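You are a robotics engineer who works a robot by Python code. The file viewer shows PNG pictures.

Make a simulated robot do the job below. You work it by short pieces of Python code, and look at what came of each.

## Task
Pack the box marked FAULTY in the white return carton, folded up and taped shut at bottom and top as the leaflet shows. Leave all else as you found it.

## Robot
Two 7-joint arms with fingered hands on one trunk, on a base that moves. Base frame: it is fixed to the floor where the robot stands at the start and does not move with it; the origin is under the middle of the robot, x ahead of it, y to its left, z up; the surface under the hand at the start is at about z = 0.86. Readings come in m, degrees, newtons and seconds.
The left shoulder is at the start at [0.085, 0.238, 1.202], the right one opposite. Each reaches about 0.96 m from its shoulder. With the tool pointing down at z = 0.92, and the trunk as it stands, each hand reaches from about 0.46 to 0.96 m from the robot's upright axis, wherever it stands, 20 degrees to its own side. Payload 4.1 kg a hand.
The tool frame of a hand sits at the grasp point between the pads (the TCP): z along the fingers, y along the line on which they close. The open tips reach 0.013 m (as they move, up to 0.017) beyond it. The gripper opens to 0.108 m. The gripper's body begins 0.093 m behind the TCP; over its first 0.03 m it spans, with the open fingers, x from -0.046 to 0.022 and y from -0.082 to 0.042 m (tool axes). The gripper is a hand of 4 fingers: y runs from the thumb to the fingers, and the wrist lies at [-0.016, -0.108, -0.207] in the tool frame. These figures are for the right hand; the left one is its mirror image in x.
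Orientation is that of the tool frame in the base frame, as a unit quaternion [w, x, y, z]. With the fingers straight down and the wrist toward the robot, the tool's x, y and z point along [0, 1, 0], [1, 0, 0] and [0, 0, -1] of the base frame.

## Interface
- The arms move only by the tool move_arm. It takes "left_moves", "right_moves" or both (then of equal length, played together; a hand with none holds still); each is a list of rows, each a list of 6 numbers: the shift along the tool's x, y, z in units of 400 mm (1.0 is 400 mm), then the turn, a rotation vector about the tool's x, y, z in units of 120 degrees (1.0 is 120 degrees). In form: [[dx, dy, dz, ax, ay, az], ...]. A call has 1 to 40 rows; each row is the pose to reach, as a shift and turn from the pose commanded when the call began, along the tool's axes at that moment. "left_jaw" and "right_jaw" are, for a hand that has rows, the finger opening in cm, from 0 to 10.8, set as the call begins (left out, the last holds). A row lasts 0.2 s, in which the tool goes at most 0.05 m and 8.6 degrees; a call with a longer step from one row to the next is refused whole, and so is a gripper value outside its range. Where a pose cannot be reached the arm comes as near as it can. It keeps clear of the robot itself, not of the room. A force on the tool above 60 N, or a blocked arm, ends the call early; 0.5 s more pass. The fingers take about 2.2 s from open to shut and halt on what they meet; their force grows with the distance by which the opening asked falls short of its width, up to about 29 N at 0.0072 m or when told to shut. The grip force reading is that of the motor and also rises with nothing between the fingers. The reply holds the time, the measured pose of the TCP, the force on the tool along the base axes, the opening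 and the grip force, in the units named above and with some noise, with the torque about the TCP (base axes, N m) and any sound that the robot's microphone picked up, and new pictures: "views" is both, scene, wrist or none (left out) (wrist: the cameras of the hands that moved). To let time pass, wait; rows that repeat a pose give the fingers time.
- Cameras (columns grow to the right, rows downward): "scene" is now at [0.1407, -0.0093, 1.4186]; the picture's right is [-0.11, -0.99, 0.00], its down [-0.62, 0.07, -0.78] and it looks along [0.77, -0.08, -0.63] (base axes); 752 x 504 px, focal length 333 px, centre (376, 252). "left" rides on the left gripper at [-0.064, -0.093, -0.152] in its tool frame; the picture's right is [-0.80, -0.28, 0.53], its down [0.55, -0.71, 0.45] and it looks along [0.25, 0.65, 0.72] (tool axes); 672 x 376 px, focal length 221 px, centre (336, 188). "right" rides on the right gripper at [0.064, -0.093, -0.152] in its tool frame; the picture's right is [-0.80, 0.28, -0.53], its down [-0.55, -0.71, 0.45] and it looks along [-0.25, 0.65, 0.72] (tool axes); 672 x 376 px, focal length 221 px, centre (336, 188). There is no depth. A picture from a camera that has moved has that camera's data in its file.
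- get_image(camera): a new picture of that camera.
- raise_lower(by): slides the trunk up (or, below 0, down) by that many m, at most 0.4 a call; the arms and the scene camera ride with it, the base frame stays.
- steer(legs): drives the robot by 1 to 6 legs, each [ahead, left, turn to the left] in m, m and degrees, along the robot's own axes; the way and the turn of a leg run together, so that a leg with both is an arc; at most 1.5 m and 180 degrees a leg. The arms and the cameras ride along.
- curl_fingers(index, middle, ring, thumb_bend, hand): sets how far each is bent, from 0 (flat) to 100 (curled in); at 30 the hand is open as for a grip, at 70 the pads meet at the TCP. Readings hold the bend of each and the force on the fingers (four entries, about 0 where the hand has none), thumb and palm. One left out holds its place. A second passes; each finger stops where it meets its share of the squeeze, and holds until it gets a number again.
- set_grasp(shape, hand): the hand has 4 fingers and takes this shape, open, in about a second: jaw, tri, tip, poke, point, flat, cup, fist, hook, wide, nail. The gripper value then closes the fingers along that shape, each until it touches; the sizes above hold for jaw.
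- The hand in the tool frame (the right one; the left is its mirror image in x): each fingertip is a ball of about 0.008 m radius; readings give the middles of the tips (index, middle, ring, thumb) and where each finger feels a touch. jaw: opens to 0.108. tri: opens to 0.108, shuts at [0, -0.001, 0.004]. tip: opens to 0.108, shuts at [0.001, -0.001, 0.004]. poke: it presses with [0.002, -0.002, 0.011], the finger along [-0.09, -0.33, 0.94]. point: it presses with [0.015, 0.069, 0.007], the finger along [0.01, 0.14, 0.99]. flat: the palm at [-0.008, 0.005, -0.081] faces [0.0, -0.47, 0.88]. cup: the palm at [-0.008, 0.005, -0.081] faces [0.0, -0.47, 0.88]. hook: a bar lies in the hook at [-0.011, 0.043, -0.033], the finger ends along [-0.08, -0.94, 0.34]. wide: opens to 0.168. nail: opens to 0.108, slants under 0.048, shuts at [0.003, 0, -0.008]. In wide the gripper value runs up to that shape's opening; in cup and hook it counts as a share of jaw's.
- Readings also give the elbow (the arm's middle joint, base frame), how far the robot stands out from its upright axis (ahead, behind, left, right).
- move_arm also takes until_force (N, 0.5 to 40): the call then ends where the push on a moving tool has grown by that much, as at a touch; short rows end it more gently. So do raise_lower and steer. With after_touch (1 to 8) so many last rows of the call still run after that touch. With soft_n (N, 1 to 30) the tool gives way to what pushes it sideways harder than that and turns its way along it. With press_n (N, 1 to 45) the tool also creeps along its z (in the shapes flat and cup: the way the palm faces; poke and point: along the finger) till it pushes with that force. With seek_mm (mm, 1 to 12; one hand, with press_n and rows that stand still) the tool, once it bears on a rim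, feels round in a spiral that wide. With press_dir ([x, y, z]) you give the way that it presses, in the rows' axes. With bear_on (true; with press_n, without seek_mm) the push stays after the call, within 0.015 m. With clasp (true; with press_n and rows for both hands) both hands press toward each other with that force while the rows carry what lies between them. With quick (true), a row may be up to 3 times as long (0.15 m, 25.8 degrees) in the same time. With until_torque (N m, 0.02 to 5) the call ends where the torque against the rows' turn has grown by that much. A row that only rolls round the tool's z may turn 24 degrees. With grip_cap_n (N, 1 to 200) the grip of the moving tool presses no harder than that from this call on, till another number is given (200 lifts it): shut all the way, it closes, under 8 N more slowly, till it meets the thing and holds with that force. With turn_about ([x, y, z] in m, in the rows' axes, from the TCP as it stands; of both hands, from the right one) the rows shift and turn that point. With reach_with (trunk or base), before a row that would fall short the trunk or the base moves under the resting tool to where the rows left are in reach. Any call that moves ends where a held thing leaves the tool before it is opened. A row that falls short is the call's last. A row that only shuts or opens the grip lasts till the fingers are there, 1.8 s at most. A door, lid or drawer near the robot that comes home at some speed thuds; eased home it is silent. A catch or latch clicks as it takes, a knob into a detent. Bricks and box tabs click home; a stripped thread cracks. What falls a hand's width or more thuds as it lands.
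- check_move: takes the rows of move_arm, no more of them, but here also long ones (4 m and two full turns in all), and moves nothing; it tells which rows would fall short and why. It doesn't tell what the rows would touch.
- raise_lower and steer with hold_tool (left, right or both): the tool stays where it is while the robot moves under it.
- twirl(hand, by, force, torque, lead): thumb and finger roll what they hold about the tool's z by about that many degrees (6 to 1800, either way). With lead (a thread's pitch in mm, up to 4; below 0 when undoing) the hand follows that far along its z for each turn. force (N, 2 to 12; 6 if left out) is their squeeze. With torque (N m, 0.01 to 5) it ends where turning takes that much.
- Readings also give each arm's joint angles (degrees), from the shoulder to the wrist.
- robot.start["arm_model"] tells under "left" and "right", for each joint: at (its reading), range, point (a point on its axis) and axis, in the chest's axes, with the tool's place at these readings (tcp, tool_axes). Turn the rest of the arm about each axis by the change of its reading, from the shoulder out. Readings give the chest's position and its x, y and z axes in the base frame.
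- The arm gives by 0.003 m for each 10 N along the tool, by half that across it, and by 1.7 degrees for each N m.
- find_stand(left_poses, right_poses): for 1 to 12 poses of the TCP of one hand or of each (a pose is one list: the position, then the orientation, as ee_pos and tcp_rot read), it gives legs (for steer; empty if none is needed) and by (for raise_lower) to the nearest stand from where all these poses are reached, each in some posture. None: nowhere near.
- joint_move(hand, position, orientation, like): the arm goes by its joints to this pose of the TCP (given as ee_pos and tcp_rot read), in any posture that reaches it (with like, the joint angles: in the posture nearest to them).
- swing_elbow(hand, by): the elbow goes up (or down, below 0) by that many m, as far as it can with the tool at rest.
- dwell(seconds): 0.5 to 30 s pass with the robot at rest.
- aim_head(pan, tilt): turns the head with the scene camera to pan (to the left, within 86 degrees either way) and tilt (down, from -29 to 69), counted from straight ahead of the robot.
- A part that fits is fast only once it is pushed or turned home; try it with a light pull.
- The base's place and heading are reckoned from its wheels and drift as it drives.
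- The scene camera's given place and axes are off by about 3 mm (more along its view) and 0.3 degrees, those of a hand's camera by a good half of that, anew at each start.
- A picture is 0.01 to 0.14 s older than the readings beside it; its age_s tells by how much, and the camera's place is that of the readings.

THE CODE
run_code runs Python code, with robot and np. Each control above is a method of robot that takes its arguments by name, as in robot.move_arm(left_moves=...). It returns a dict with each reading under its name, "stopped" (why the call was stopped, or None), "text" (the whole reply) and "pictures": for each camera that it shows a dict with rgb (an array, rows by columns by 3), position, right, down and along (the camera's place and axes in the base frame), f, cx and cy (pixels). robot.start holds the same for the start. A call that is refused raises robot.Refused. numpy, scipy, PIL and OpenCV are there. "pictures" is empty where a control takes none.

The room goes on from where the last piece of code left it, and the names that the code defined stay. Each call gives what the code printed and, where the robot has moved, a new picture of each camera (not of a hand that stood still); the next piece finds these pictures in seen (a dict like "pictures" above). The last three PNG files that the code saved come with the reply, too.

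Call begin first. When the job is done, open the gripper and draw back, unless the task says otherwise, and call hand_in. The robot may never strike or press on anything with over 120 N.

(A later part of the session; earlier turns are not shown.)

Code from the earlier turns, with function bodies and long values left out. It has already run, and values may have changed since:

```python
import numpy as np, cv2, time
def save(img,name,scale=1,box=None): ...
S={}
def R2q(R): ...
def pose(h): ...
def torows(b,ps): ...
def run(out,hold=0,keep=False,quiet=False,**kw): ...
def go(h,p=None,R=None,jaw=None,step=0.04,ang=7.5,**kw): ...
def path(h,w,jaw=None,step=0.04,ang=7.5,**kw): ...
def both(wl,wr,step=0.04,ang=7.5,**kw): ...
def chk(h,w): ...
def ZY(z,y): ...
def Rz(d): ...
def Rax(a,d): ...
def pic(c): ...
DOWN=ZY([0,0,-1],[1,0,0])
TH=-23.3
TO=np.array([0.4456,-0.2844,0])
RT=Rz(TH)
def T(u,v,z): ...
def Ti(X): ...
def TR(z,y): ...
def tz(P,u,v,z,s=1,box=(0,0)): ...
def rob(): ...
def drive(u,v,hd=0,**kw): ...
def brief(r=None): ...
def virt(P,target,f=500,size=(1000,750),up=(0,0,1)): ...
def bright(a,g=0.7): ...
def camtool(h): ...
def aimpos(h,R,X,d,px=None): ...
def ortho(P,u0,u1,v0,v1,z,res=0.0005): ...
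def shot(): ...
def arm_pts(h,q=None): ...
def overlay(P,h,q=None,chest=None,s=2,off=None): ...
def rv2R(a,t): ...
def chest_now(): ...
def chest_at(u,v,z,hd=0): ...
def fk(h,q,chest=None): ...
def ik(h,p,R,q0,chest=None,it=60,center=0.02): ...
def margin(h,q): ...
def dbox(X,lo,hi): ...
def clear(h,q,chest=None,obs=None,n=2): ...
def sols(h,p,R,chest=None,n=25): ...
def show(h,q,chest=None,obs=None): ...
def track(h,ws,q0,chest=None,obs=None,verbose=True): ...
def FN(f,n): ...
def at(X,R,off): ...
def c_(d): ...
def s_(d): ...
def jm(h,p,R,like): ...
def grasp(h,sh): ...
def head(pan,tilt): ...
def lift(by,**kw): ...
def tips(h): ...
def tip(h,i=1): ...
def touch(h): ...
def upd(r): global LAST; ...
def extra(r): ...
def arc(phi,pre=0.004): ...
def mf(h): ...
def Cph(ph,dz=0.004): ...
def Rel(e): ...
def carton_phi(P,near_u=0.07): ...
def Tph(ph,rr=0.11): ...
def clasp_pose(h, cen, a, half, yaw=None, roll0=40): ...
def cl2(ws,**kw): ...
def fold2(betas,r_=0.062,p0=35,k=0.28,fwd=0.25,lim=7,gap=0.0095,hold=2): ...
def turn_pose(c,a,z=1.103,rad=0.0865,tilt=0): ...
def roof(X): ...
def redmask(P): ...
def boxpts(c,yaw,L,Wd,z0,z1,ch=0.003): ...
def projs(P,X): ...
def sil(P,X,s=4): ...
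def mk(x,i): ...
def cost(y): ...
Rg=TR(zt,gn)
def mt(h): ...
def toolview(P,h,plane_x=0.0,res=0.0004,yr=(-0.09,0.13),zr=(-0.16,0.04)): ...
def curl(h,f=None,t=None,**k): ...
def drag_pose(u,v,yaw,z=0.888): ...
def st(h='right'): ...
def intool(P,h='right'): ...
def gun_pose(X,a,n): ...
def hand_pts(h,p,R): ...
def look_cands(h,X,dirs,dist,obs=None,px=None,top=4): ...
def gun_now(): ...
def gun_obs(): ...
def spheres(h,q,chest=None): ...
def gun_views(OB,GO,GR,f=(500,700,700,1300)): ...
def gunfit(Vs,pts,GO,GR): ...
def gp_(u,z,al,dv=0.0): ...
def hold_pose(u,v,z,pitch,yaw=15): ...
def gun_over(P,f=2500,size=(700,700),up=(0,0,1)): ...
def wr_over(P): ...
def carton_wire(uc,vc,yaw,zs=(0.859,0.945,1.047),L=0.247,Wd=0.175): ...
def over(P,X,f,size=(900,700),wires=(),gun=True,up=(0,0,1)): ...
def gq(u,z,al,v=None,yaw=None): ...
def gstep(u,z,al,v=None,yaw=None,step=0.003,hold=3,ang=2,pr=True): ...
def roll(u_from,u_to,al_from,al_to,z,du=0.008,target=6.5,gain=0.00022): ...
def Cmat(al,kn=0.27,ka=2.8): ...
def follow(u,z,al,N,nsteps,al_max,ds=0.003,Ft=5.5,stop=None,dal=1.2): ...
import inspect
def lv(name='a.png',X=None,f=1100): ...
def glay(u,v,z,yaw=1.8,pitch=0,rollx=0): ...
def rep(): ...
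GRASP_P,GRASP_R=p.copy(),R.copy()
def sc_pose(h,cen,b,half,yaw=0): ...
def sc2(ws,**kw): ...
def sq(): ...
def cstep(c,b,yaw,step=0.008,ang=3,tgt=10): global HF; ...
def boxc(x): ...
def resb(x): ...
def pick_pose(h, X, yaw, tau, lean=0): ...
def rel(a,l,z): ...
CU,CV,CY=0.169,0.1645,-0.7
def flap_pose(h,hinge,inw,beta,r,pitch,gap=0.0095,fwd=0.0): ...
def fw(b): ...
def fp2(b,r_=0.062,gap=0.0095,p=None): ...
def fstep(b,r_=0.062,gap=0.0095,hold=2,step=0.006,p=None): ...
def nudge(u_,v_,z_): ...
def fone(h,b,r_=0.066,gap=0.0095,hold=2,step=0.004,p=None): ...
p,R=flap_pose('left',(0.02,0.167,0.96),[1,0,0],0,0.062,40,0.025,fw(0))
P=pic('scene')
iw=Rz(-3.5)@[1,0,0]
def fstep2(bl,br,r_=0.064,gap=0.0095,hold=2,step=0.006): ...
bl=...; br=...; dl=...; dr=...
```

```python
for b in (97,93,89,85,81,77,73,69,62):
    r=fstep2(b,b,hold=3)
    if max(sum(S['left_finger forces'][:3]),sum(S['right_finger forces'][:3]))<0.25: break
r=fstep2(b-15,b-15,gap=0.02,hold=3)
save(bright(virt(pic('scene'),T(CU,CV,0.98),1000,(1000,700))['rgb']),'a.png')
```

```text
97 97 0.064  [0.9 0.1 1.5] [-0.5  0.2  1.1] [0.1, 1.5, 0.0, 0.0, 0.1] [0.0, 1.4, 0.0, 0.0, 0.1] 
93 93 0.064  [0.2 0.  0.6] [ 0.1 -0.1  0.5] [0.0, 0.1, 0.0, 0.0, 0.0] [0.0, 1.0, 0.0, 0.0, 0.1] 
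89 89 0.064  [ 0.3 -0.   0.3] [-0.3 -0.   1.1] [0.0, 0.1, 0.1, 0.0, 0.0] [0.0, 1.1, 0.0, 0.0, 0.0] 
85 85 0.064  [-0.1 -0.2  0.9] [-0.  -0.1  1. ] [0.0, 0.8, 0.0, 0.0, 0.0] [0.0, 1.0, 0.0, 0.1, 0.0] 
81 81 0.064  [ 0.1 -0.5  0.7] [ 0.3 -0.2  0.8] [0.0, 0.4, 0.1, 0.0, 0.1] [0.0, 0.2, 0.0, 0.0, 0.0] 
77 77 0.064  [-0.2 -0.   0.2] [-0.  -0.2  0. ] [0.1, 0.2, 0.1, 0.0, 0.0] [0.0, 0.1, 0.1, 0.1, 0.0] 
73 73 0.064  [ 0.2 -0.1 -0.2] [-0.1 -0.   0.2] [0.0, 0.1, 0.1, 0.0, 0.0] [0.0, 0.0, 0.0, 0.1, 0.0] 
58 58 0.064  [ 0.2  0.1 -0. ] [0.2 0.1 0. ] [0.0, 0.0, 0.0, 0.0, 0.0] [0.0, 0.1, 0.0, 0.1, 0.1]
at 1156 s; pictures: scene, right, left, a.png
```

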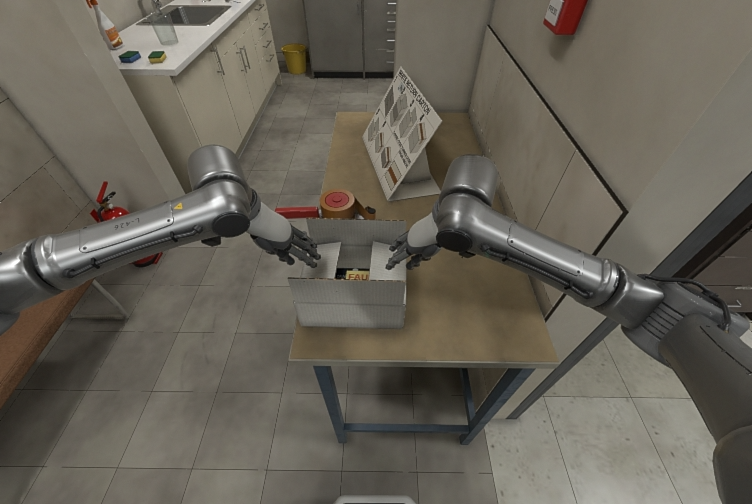

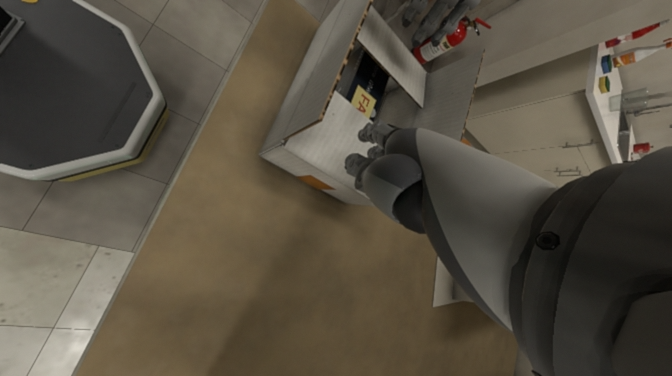

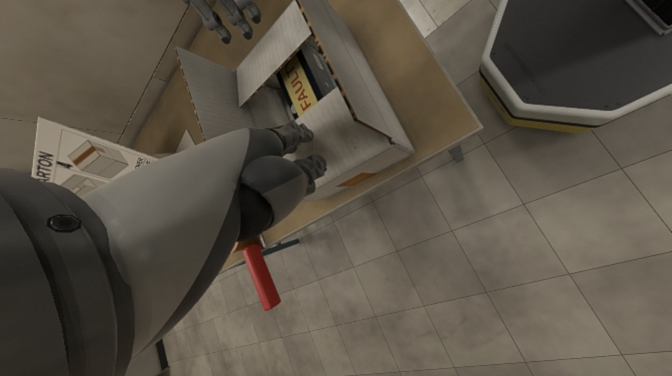

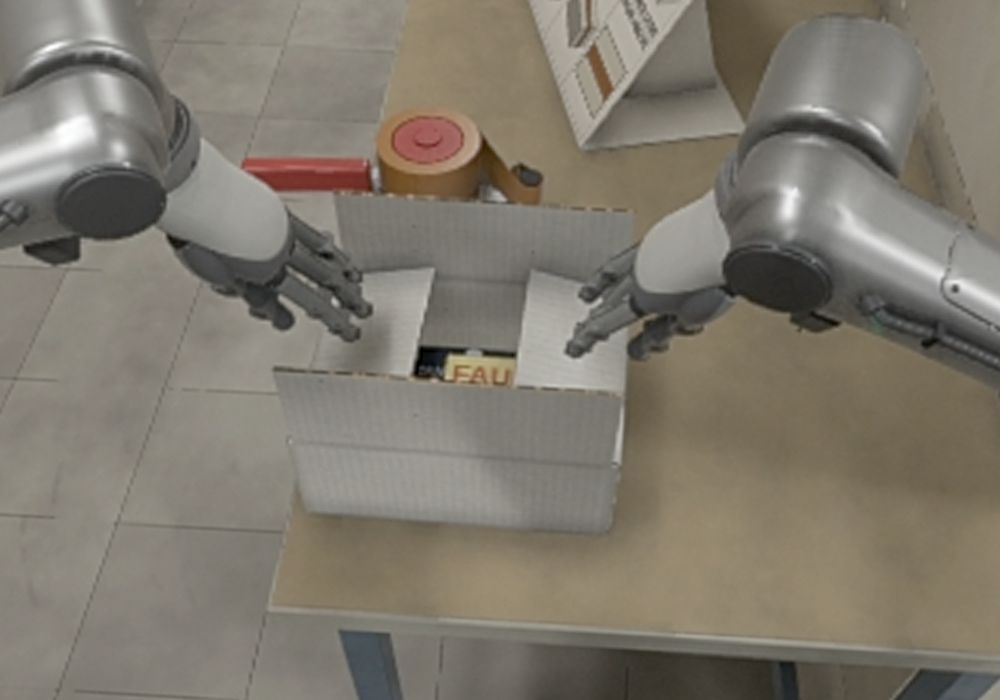

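```python
pl,Rl=pose('left'); pr,Rr=pose('right')
r=both([(pl+[0,0,0.13]+RT@[-0.03,-0.02,0],Rl)],[(pr+[0,0,0.13]+RT@[0.02,-0.03,0],Rr)],step=0.02,quiet=True)
r=drive(0.15,-0.68,90)
r=drive(-0.56,-0.62,90)
r=drive(-0.52,0.165,0)
P=head(0,45); save(ortho(P,-0.04,0.34,0.0,0.32,0.959,0.0004),'a.png'); save(ortho(P,-0.04,0.34,0.0,0.32,1.046,0.0004),'b.png')
print(tips('left')[1],tips('right')[1])
```

```text
robot (array([ 0.1483, -0.681 ]), 89.8) None
robot (array([-0.56  , -0.6301]), 90.0) None
robot (array([-0.5061,  0.1741]), -1.8999999999999986) None
[0.1039 0.3202 1.139 ] [0.0791 0.1014 1.137 ]
at 1174 s; pictures: scene, right, left, a.png, b.png
```

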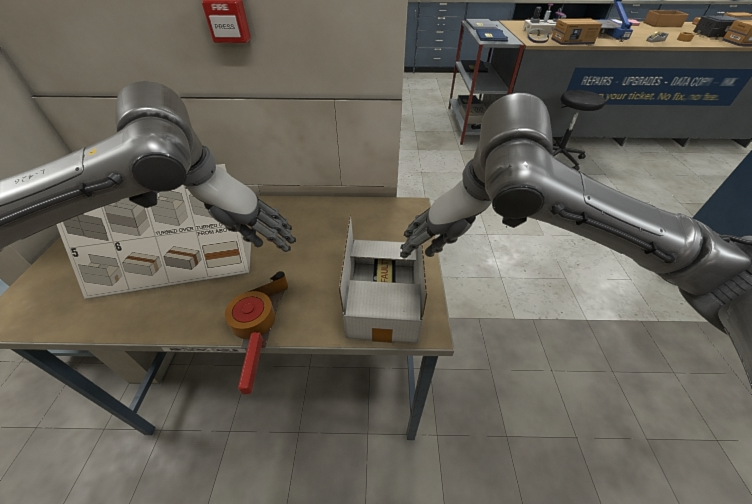

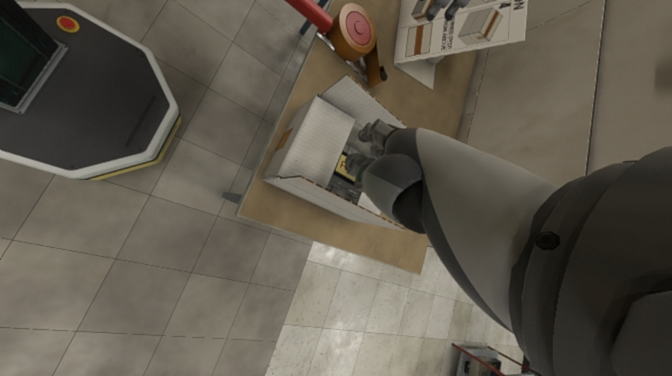

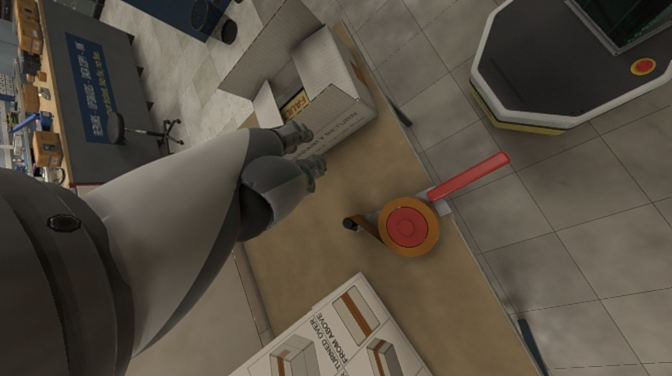

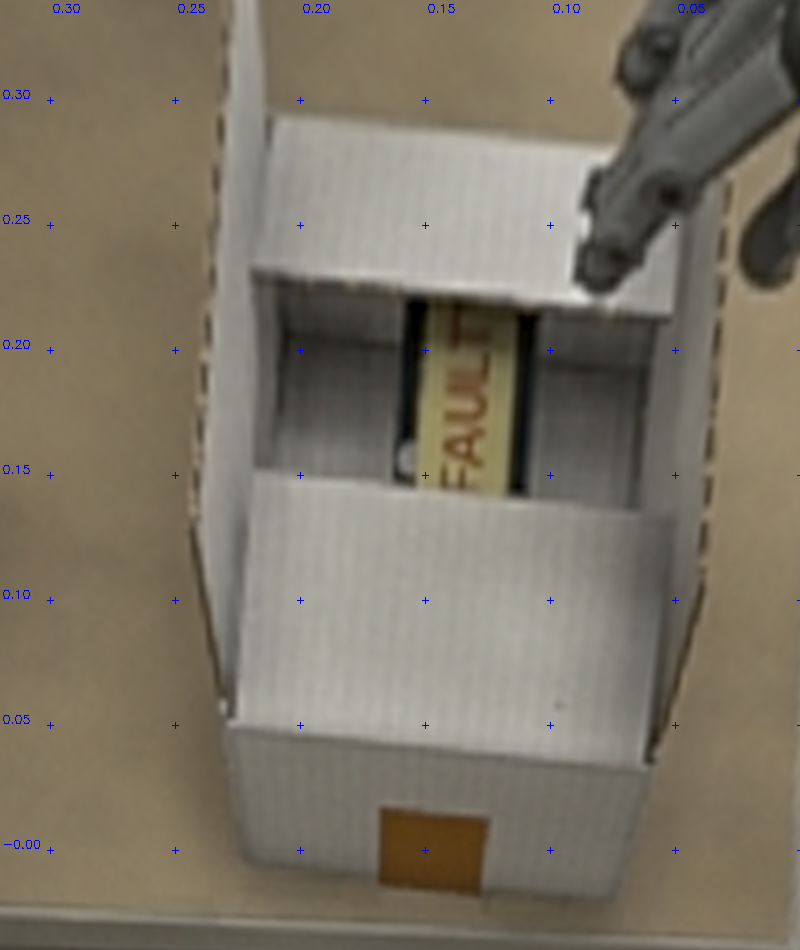

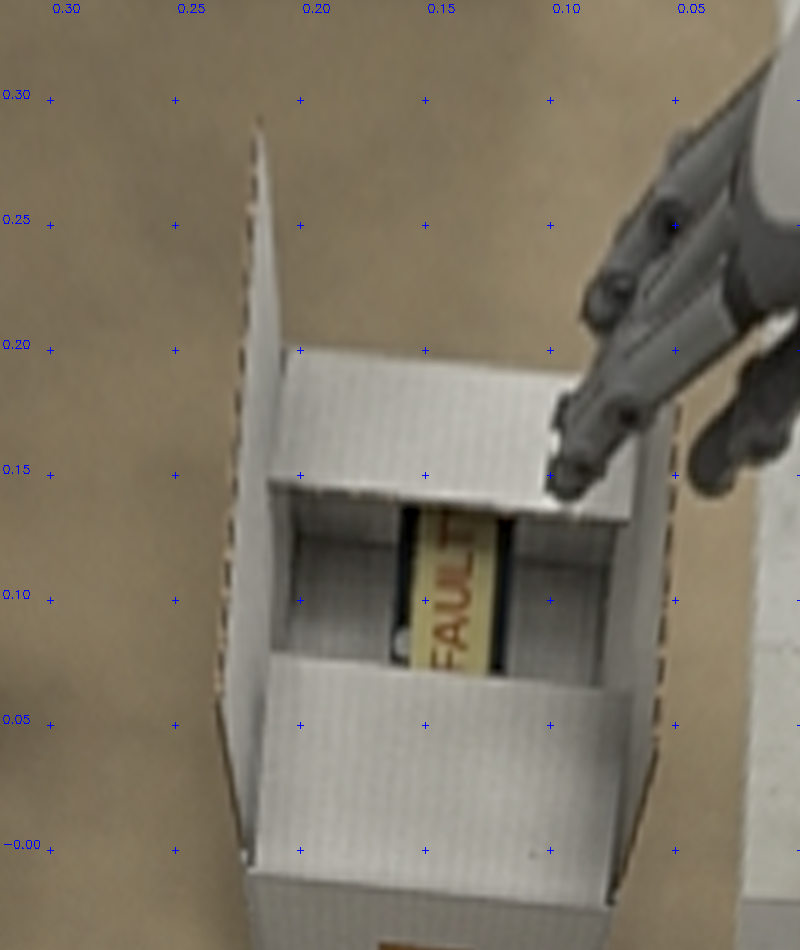

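```python
r=both([(pose('left')[0]+RT@[-0.03,0.02,0.05],None)],[(pose('right')[0]+RT@[-0.03,-0.12,0.05],None)],step=0.03,quiet=True)
P=pic('scene'); save(ortho(P,-0.1,0.7,-0.1,1.1,0.859,0.0008),'a.png'); print(TO,TH,RT); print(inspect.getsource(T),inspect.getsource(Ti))
```

```text
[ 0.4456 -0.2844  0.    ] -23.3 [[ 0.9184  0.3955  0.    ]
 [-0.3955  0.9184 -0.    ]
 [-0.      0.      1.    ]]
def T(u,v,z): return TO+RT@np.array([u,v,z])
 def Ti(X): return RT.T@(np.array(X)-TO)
at 1176 s; pictures: scene, right, left, a.png
```

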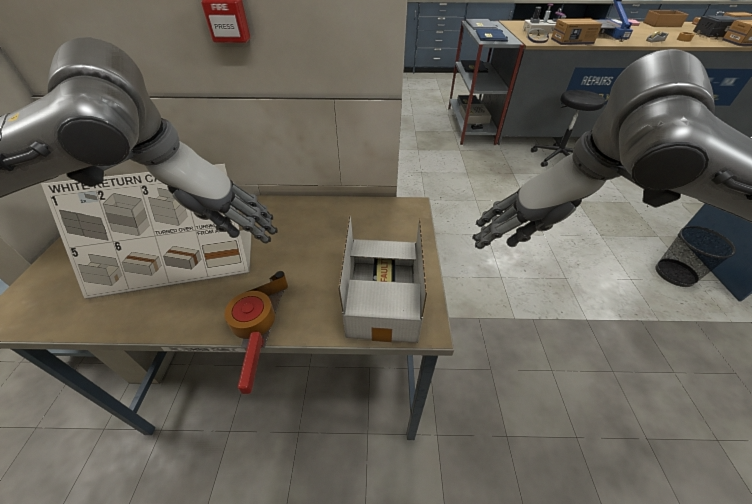

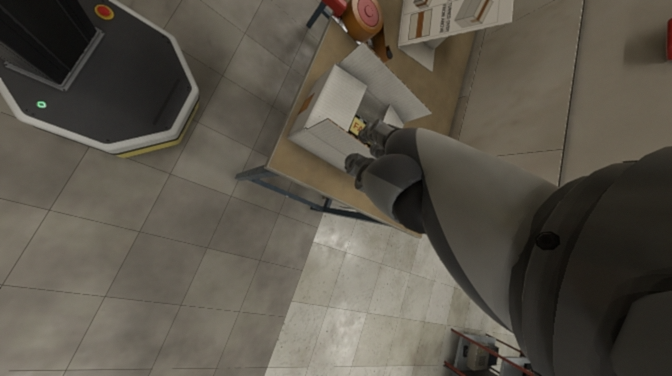

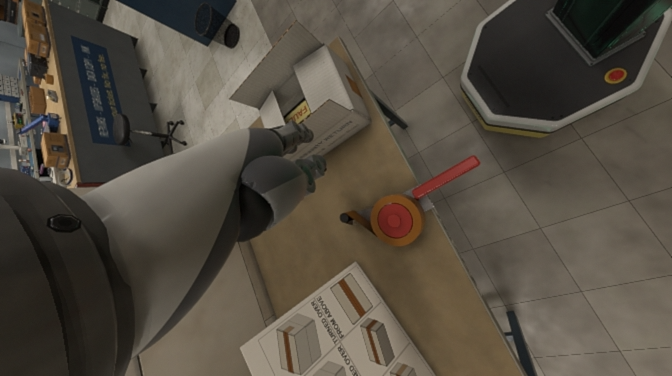

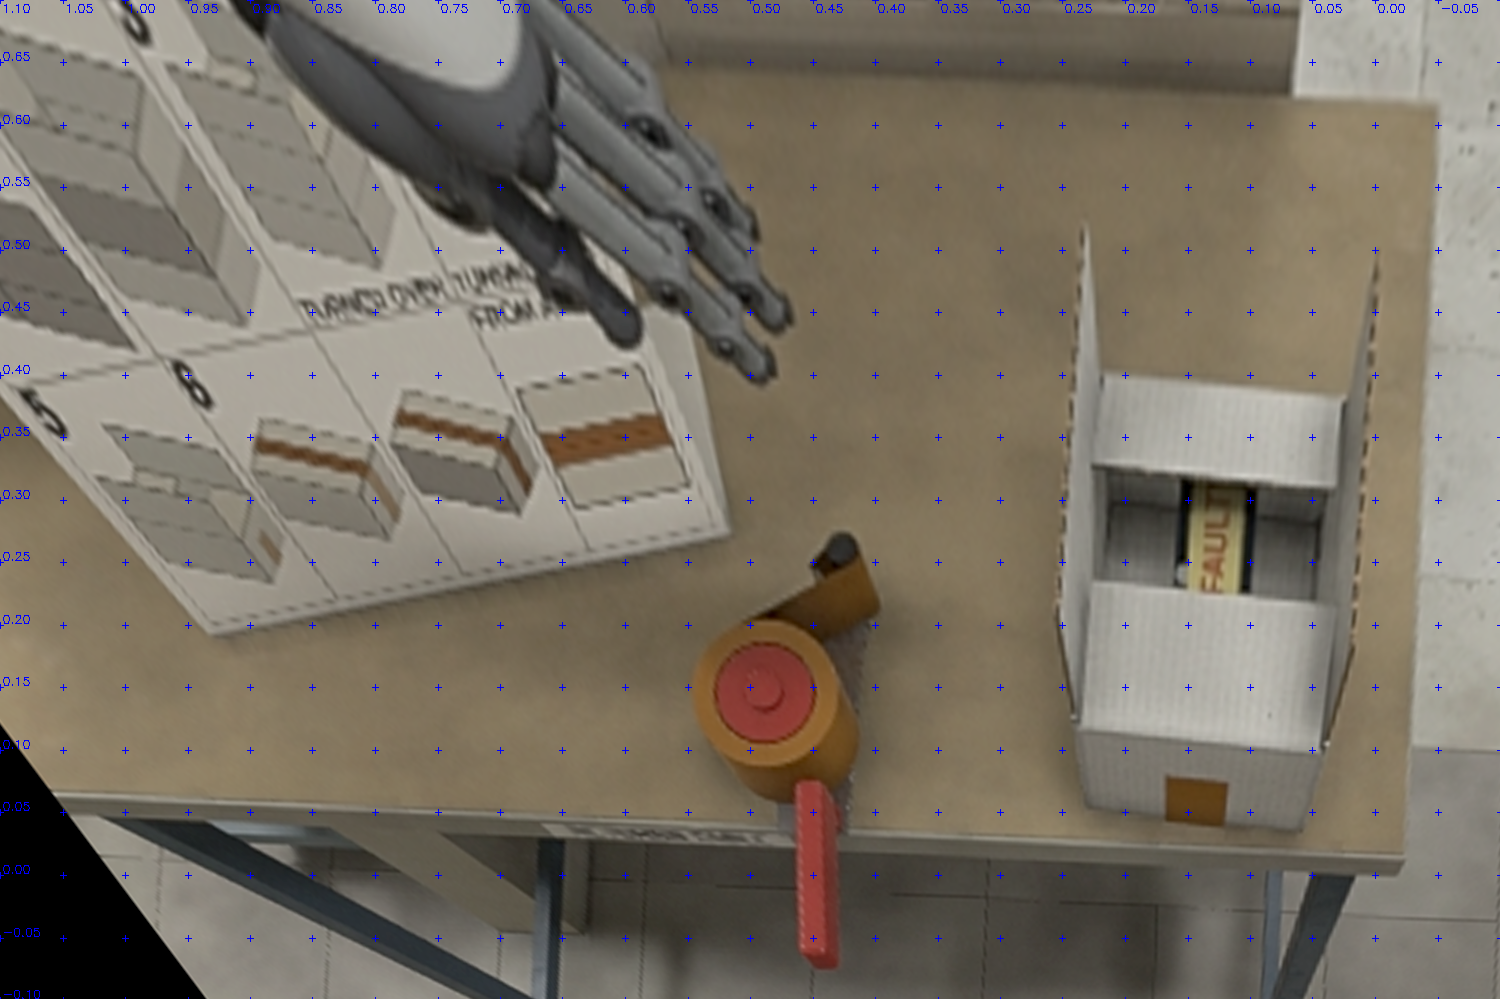

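```python
def reframe(cu,cv,dyaw):
    # the table's front right corner appears at (cu,cv), its edges turned by dyaw; make it (0.010,-0.004), square
    global TO,RT,TH,Rg,GRASP_R
    C=T(cu,cv,0); TH=TH+dyaw; RT=Rz(TH); TO=C-RT@np.array([0.010,-0.004,0]); Rg=Rz(dyaw)@Rg; GRASP_R=Rz(dyaw)@GRASP_R
reframe(0.0144,-0.0224,-2.83); print(rob())
r=drive(-0.50,0.165,0)
P=pic('scene'); save(ortho(P,-0.1,0.7,-0.1,1.1,0.859,0.001),'a.png'); save(np.hstack([ortho(P,-0.04,0.34,0.0,0.32,0.959,0.0004),ortho(P,-0.04,0.34,0.0,0.32,1.046,0.0004)]),'b.png')
```

```text
(array([-0.5197,  0.1664]), 0.9300000000000033)
robot (array([-0.4973,  0.1655]), 0.13000000000000256) None
at 1178 s; pictures: scene, right, left, a.png, b.png
```

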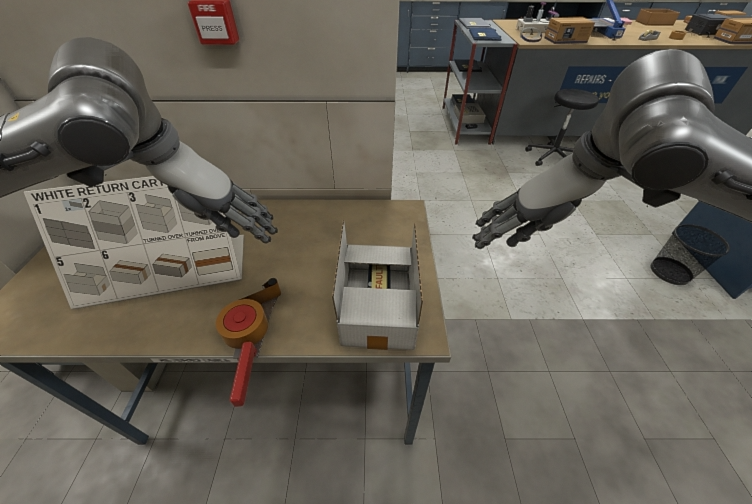

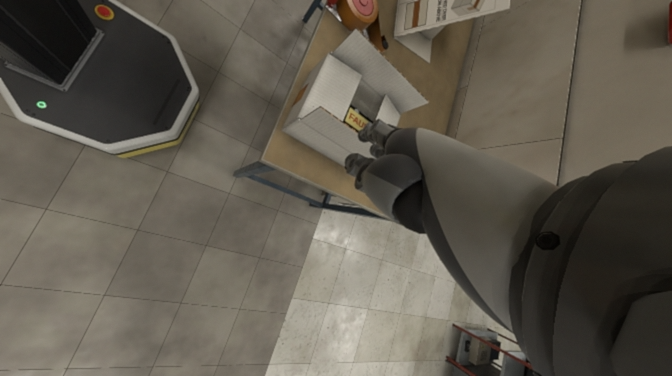

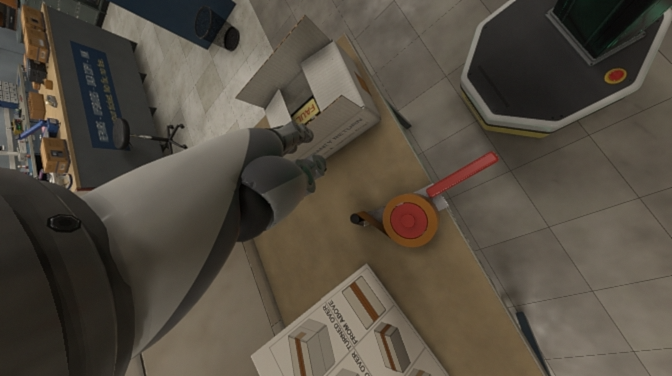

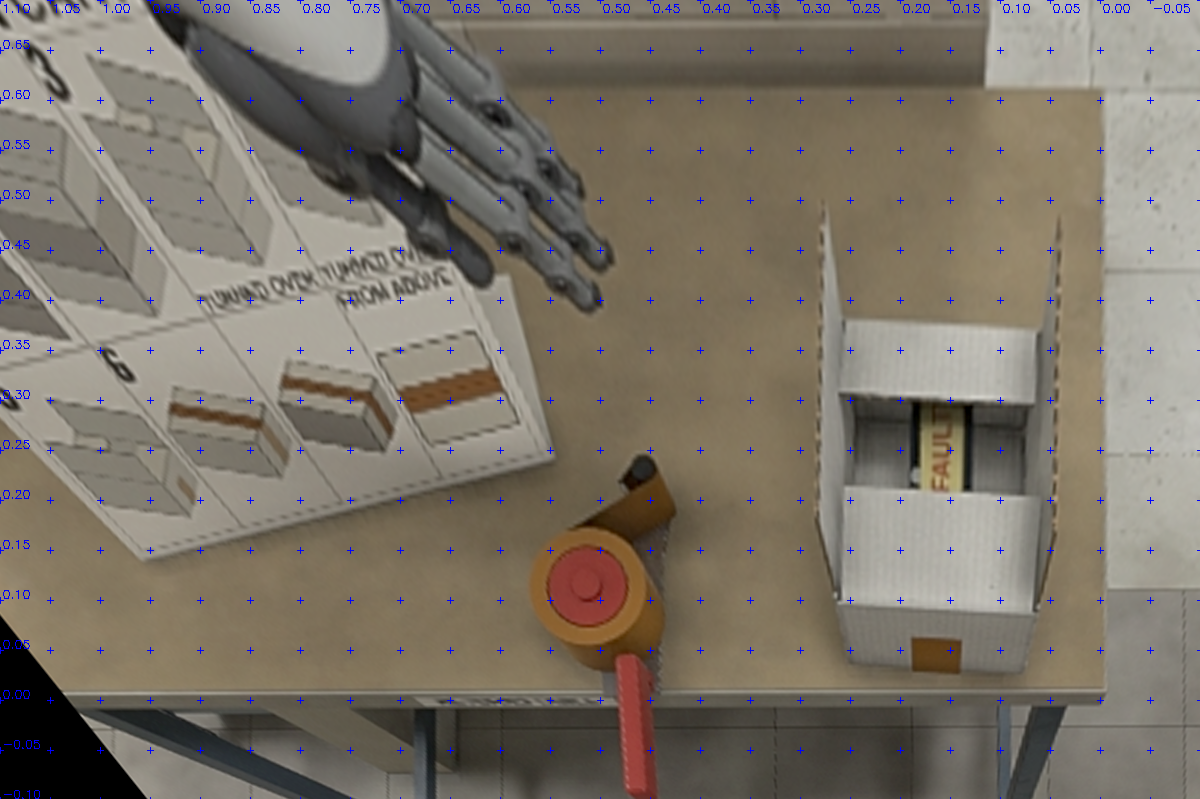

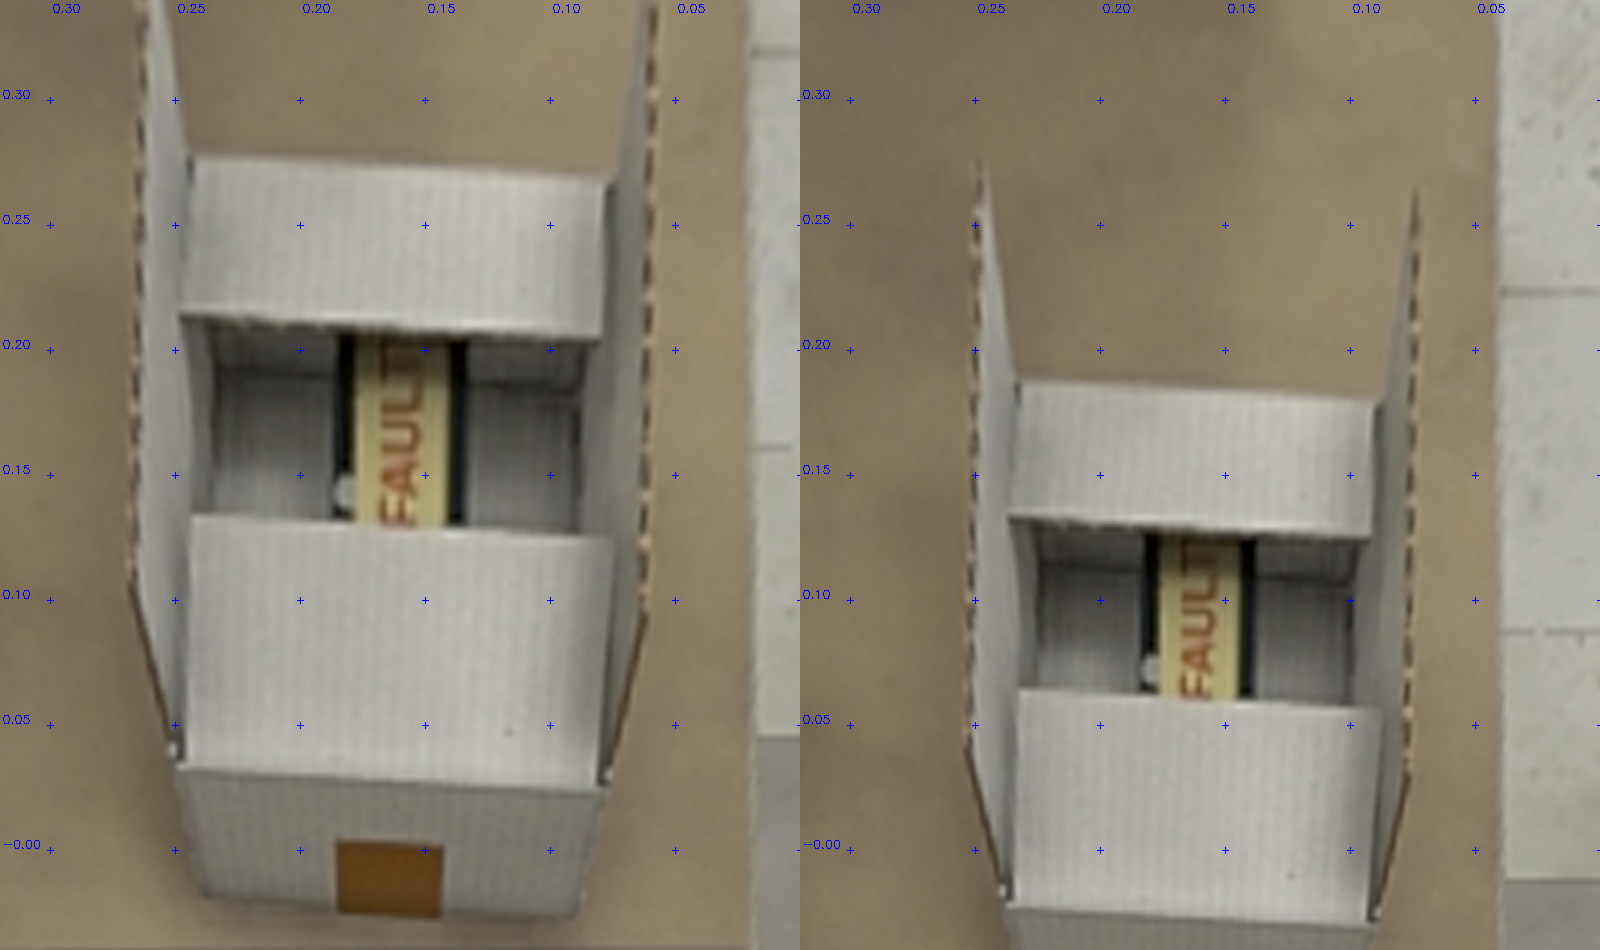

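```python
FWD=np.array([1.,0,0])
def fw(b): return 0.25
iw=Rz(-0.9)@[0,-1,0]
HG={'left':((0.152,0.249,0.963),iw),'right':((0.148,0.0755,0.963),-iw)}
def fp2(b,r_=0.066,gap=0.0095,p=None): return [flap_pose(h,*HG[h],b,r_,35+0.2*b if p is None else p,gap,fw(b)) for h in('left','right')]
for h,(p,R) in zip(('left','right'),fp2(0,0.066,0.04)): track(h,[(p+[0,0,0.08],R),(p,R)],S[h+'_joint angles'])
(l,r2)=fp2(0,0.066,0.04)
r=both([(l[0]+[0,0,0.08],l[1]),l],[(r2[0]+[0,0,0.08],r2[1]),r2],step=0.02,ang=5,hold=1,keep=True)
for b in (0,5,10,15,20,26,32):
    r=fstep2(b,b,r_=0.066,hold=3,step=0.004)
    if r['stopped'] or max(np.linalg.norm(mf('left')),np.linalg.norm(mf('right')))>10: break
save(bright(virt(pic('scene'),T(0.15,0.16,0.98),1400,(1000,800))['rgb']),'a.png')
```

```text
l [0.122 0.401 1.098] [ 50.  61. -45. 111.  85. -67. -28.] m 17 err 0.0 elb [-0.18  0.69  1.28] (0.201, 'tip', 'gun')
l [0.122 0.401 1.018] [ 45.  58. -49. 108.  79. -61. -31.] m 33 err 0.0 elb [-0.19  0.69  1.24] (0.127, 'tip', 'gun')
r [ 0.112 -0.076  1.098] [ 45.  61. -40. 114.  83. -69. -26.] m 12 err 0.0 elb [-0.19 -0.37  1.27] (0.231, 'tip', 'table')
r [ 0.112 -0.076  1.018] [ 40.  58. -45. 110.  77. -63. -29.] m 31 err 0.0 elb [-0.2  -0.36  1.23] (0.151, 'tip', 'table')
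l p [0.1224 0.4016 1.019 ] z [ 0.12  0.14 -0.98] y [ 0.21 -0.97 -0.11] F [-0.  -0.4 -0.3] T [0.02 0.01 0.  ] op 0.0002 g 0.1 ff [0.0, 0.0, 0.0, 0.0, 0.0, 0.0]
r p [ 0.1126 -0.0741  1.0176] z [ 0.11 -0.13 -0.98] y [ 0.23  0.97 -0.1 ] F [0.3 0.3 1. ] T [0.05 0.03 0.02] op 0.1038 g 0.0 ff [0.1, 0.0, 0.0, 0.1, 0.1, 0.0]
0 0 0.066  [0.1 0.4 0. ] [ 0.2 -0.6 -0.4] [0.0, 0.3, 0.1, 0.1, 0.0] [0.0, 0.1, 0.0, 0.1, 0.1] 
5 5 0.066  [-0.6  5.4  1.3] [-0.8 -6.   1.1] [0.0, 6.1, 0.0, 0.1, 0.0] [0.0, 5.7, 0.0, 0.1, 0.1] 
10 10 0.066  [-0.6  7.2 -0.5] [ 0.9 -7.6 -0.3] [0.0, 6.3, 0.0, 0.1, 0.1] [0.0, 6.9, 0.0, 0.0, 0.1] 
15 15 0.066  [-1.5 12.7  2.9] [ -1.  -11.6   0.4] [0.0, 13.6, 0.0, 0.0, 0.1] [0.1, 8.9, 0.0, 0.0, 0.1]
at 1188 s; pictures: scene, right, left, a.png
```

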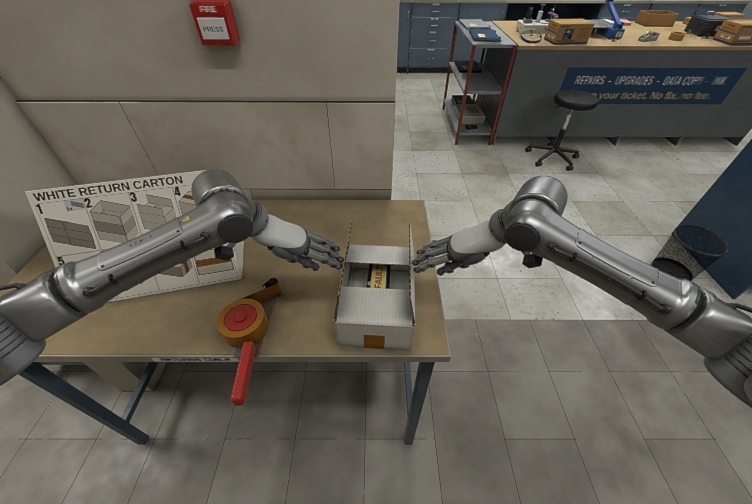

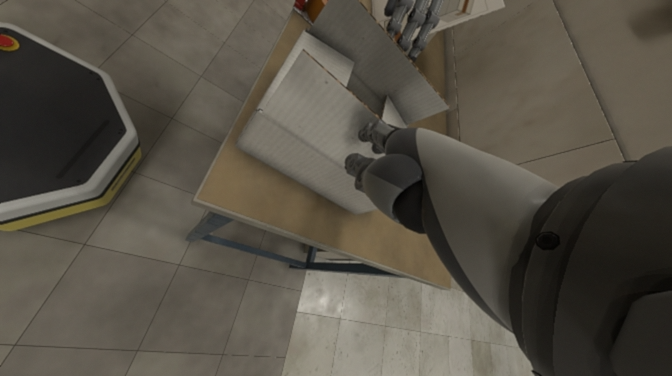

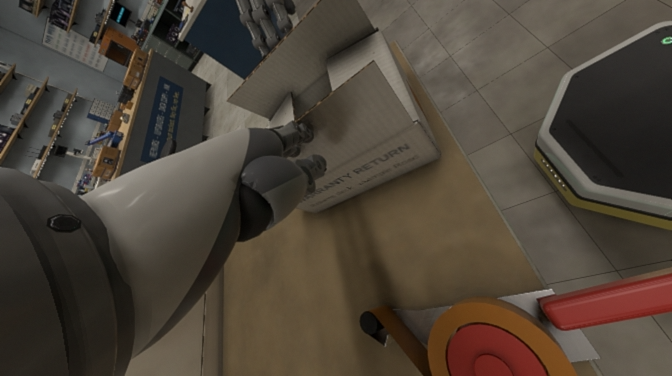

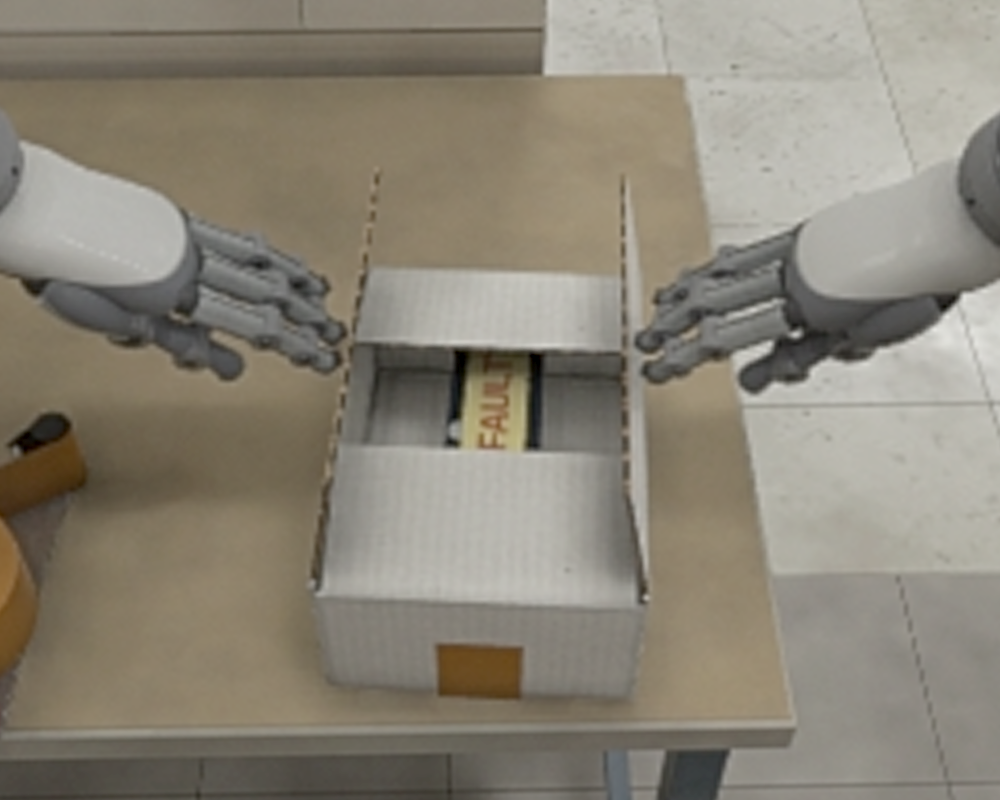

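```python
fstep2(5,5,r_=0.066,step=0.003); fstep2(0,0,r_=0.066,gap=0.035,step=0.006)
p,R=pose('left')
r=go('left',p+[0,0,0.12],R,step=0.02,quiet=True)
grasp('left','jaw')
def spread(u_,v_,z_,yaw=0,tau=0): return at((u_,v_,z_),RT@Rz(yaw)@Rax([0,1,0],tau)@DOWN,[0,0,0.003])
obsL={'lf':lambda X:dbox(X,(0.03,0.247,0.859),(0.28,0.251,1.047))}
for q_ in sols('left',*spread(0.1515,0.19,0.96)): show('left',q_,None,obsL)
q=track('left',[spread(0.12,0.25,1.14,-40),spread(0.1515,0.19,1.10),spread(0.1515,0.19,0.96)],S['left_joint angles'],None,obsL)
P=pic('scene'); save(np.hstack([ortho(P,-0.04,0.34,0.0,0.32,0.959,0.0004),ortho(P,-0.04,0.34,0.0,0.32,1.046,0.0004)]),'b.png')
```

```text
5 5 0.066  [ 0.4  4.6 -1.1] [-0.6 -4.9 -0.8] [0.1, 4.2, 0.0, 0.1, 0.0] [0.0, 4.0, 0.1, 0.1, 0.1] 
0 0 0.066  [ 0.1  0.  -0.2] [0.1 0.  0.1] [0.0, 0.0, 0.1, 0.1, 0.0] [0.0, 0.0, 0.0, 0.0, 0.0] 
l [ 68.  33. -93. 100.  29. -70. 100.] m 44.0 elb [-0.06  0.52  1.27] wr [0.04 0.21 1.17] [(0.015, 'palm', 'lf'), (0.086, 'tip', 'table')]
l [ 34.  10. -43.  94.   2. -86.  53.] m 29.0 elb [-0.19  0.43  1.06] wr [0.04 0.21 1.17] [(0.015, 'palm', 'lf'), (0.086, 'tip', 'table')]
l [ 25. -20. -11.  88. -25. -79.  18.] m 3.0 elb [-0.27  0.26  1.05] wr [0.04 0.21 1.17] [(0.015, 'palm', 'lf'), (0.086, 'tip', 'table')]
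l [ 107.   17. -147.  100.   30.  -36.  153.] m 0.0 elb [-0.03  0.36  1.47] wr [0.04 0.21 1.17] [(0.015, 'palm', 'lf'), (0.086, 'tip', 'table')]
l [0.12  0.25  1.143] [ 54.  45. -48. 120.  54. -76.  35.] m 24 err 0.0 elb [-0.12  0.61  1.24] (0.077, 'tip', 'lf')
l [0.151 0.19  1.103] [ 60.  30. -61. 109.  32. -94.  78.] m 21 err 0.0 elb [-0.08  0.51  1.22] (0.053, 'tip', 'lf')
l [0.151 0.19  0.963] [ 53.  28. -72.  99.  21. -79.  83.] m 24 err 0.0 elb [-0.1   0.51  1.17] (0.015, 'palm', 'lf')
at 1195 s; pictures: scene, right, left, b.png
```

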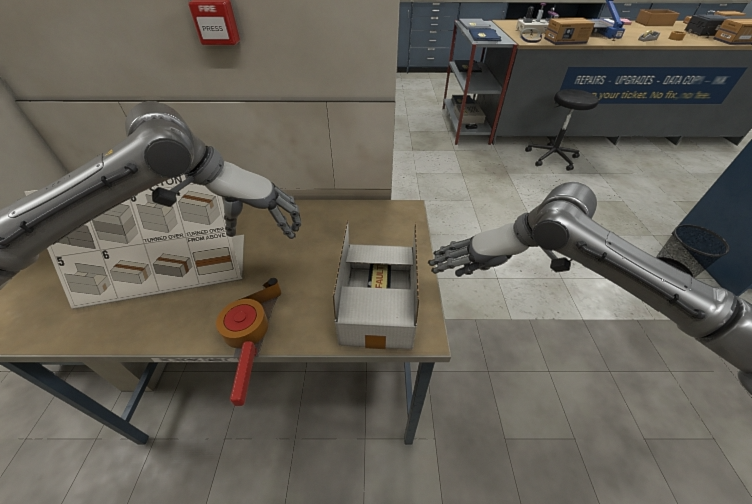

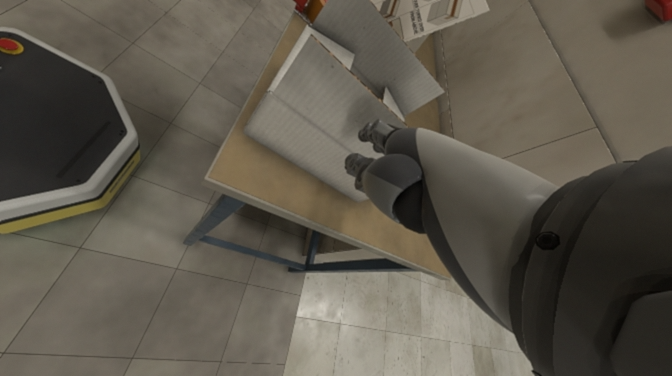

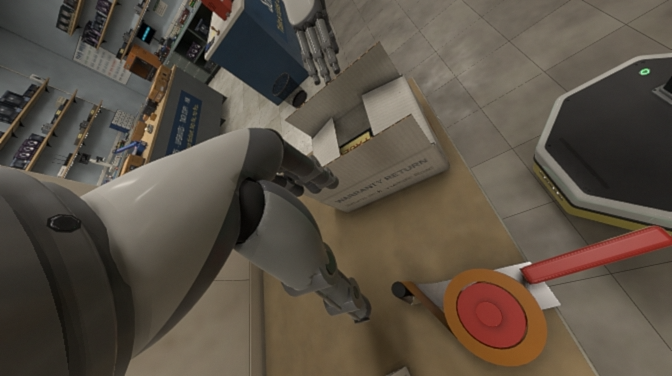

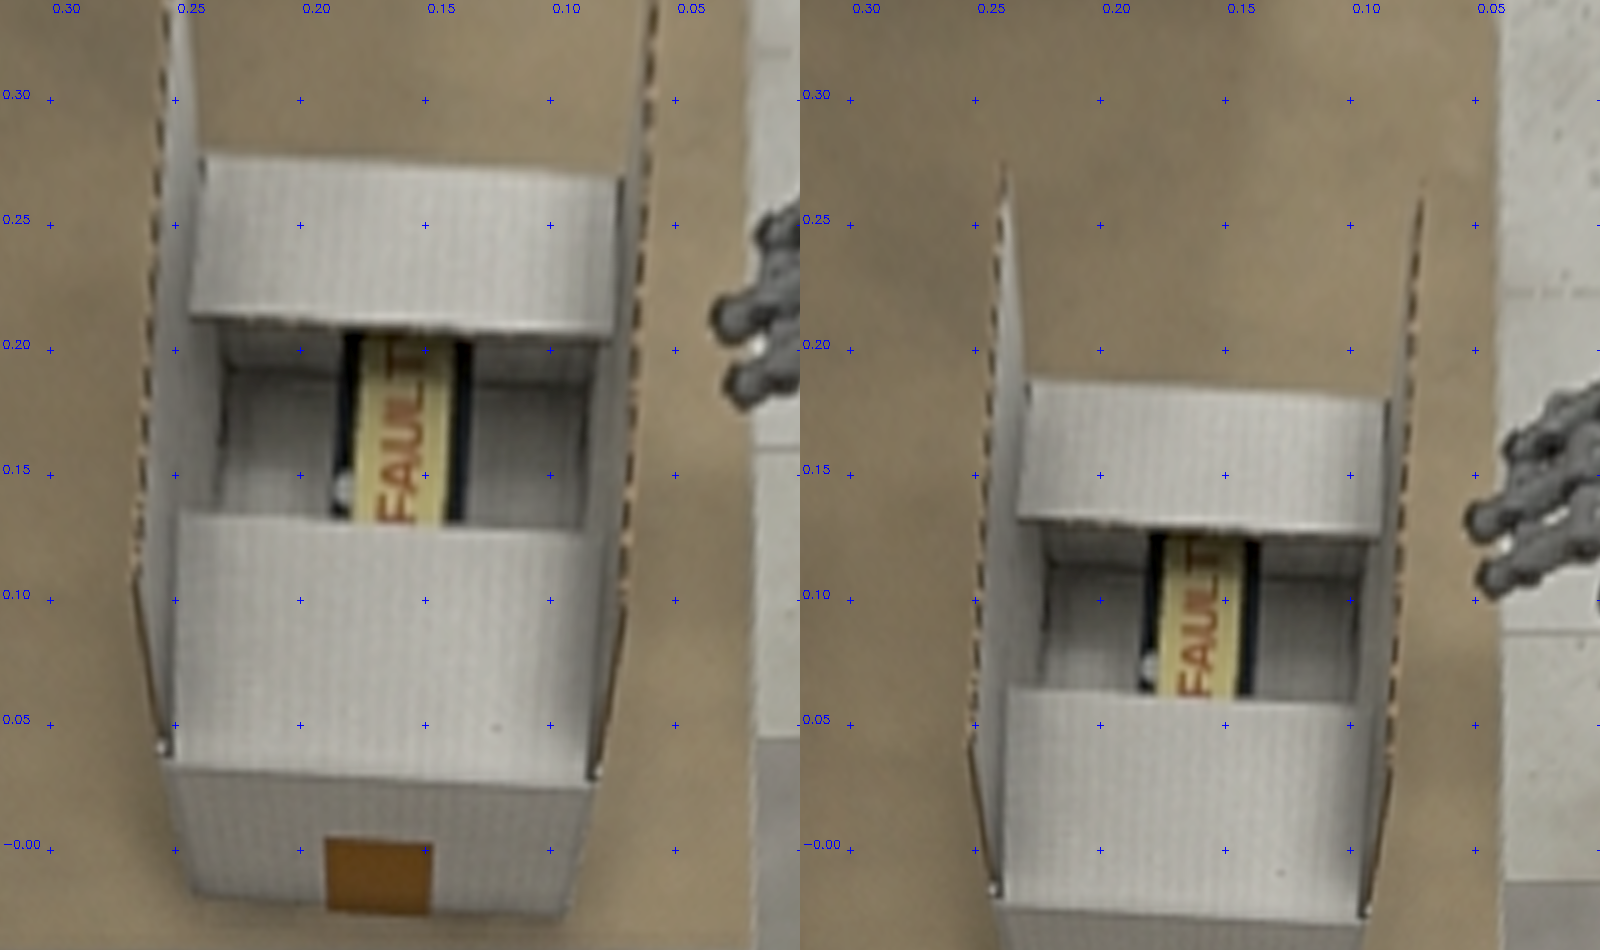

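```python
YW=-3.3
r=path('left',[spread(0.12,0.25,1.14,-40),spread(0.154,0.188,1.10,YW),spread(0.154,0.188,1.0,YW)],step=0.02,ang=5,hold=2,keep=True,jaw=10.8); print(S['left_joint angles']); print(tips('left'))
z_=1.0
for k in range(22):
    z_-=0.008 if z_>0.972 else 0.002
    r=go('left',*spread(0.154,0.188,z_,YW),step=0.004,hold=3,keep=True,quiet=True); print(round(z_,3),mf('left').round(1),S['left_finger forces'],r['stopped'] or '')
    if mf('left')[2]>13 or r['stopped']: break
ZS=z_
save(bright(virt(pic('right'),T(0.15,0.18,0.98),900,(1000,800))['rgb']),'a.png'); save(bright(pic('left')['rgb']),'b.png',1.5)
```

```text
l p [0.154  0.1877 1.0026] z [-0. -0. -1.] y [ 1.   -0.06 -0.  ] F [0.1 0.5 0.8] T [-0.01  0.   -0.02] op 0.1066 g 0.1 ff [0.0, 0.0, 0.0, 0.0, 0.0, 0.0]
r p [ 0.1114 -0.0707  1.0178] z [ 0.12 -0.13 -0.98] y [ 0.23  0.97 -0.1 ] F [ 0.4 -0.  -0.5] T [-0.04 -0.02 -0.01] op 0.1036 g 0.1 ff [0.0, 0.0, 0.1, 0.0, 0.0, 0.1]
  + left_mean force : [0.26, 0.14, -0.24]
  + right_mean force : [-0.06, -0.12, -0.01]
[47.1, 24.5, -58.8, 102.0, 18.7, -86.0, 68.7]
[[0.2122 0.1748 0.9974]
 [0.2152 0.1944 0.9987]
 [0.2178 0.2115 1.0025]
 [0.0934 0.1989 1.0011]]
0.992 [0.2 0.1 0.1] [0.1, 0.0, 0.0, 0.0, 0.0, 0.0] 
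0.984 [-0.1 -0.6  0.6] [0.1, 0.1, 0.0, 0.1, 0.6, 0.1] 
0.976 [0.4 0.2 2.6] [0.0, 1.4, 0.0, 0.1, 1.1, 0.0] 
0.968 [-1.  -0.4  3.4] [0.0, 1.9, 0.1, 0.1, 1.5, 0.0] 
0.966 [-1.6  0.2  3.6] [0.1, 1.5, 0.0, 0.1, 1.7, 0.0] 
0.964 [-0.8  0.   3.9] [0.1, 3.4, 0.0, 0.0, 1.4, 0.1] 
0.962 [-1.5  0.   6.5] [0.0, 4.8, 0.0, 0.1, 1.2, 0.0] 
0.96 [-2.3  0.3  9.2] [0.1, 8.0, 0.0, 0.1, 1.5, 0.1] 
0.958 [-2.6  0.5 11.7] [0.1, 9.7, 0.1, 0.1, 1.9, 0.0] 
0.956 [-3.3  0.8 14.8] [0.1, 12.8, 0.0, 0.1, 2.1, 0.0]
at 1212 s; pictures: scene, left, a.png, b.png
```

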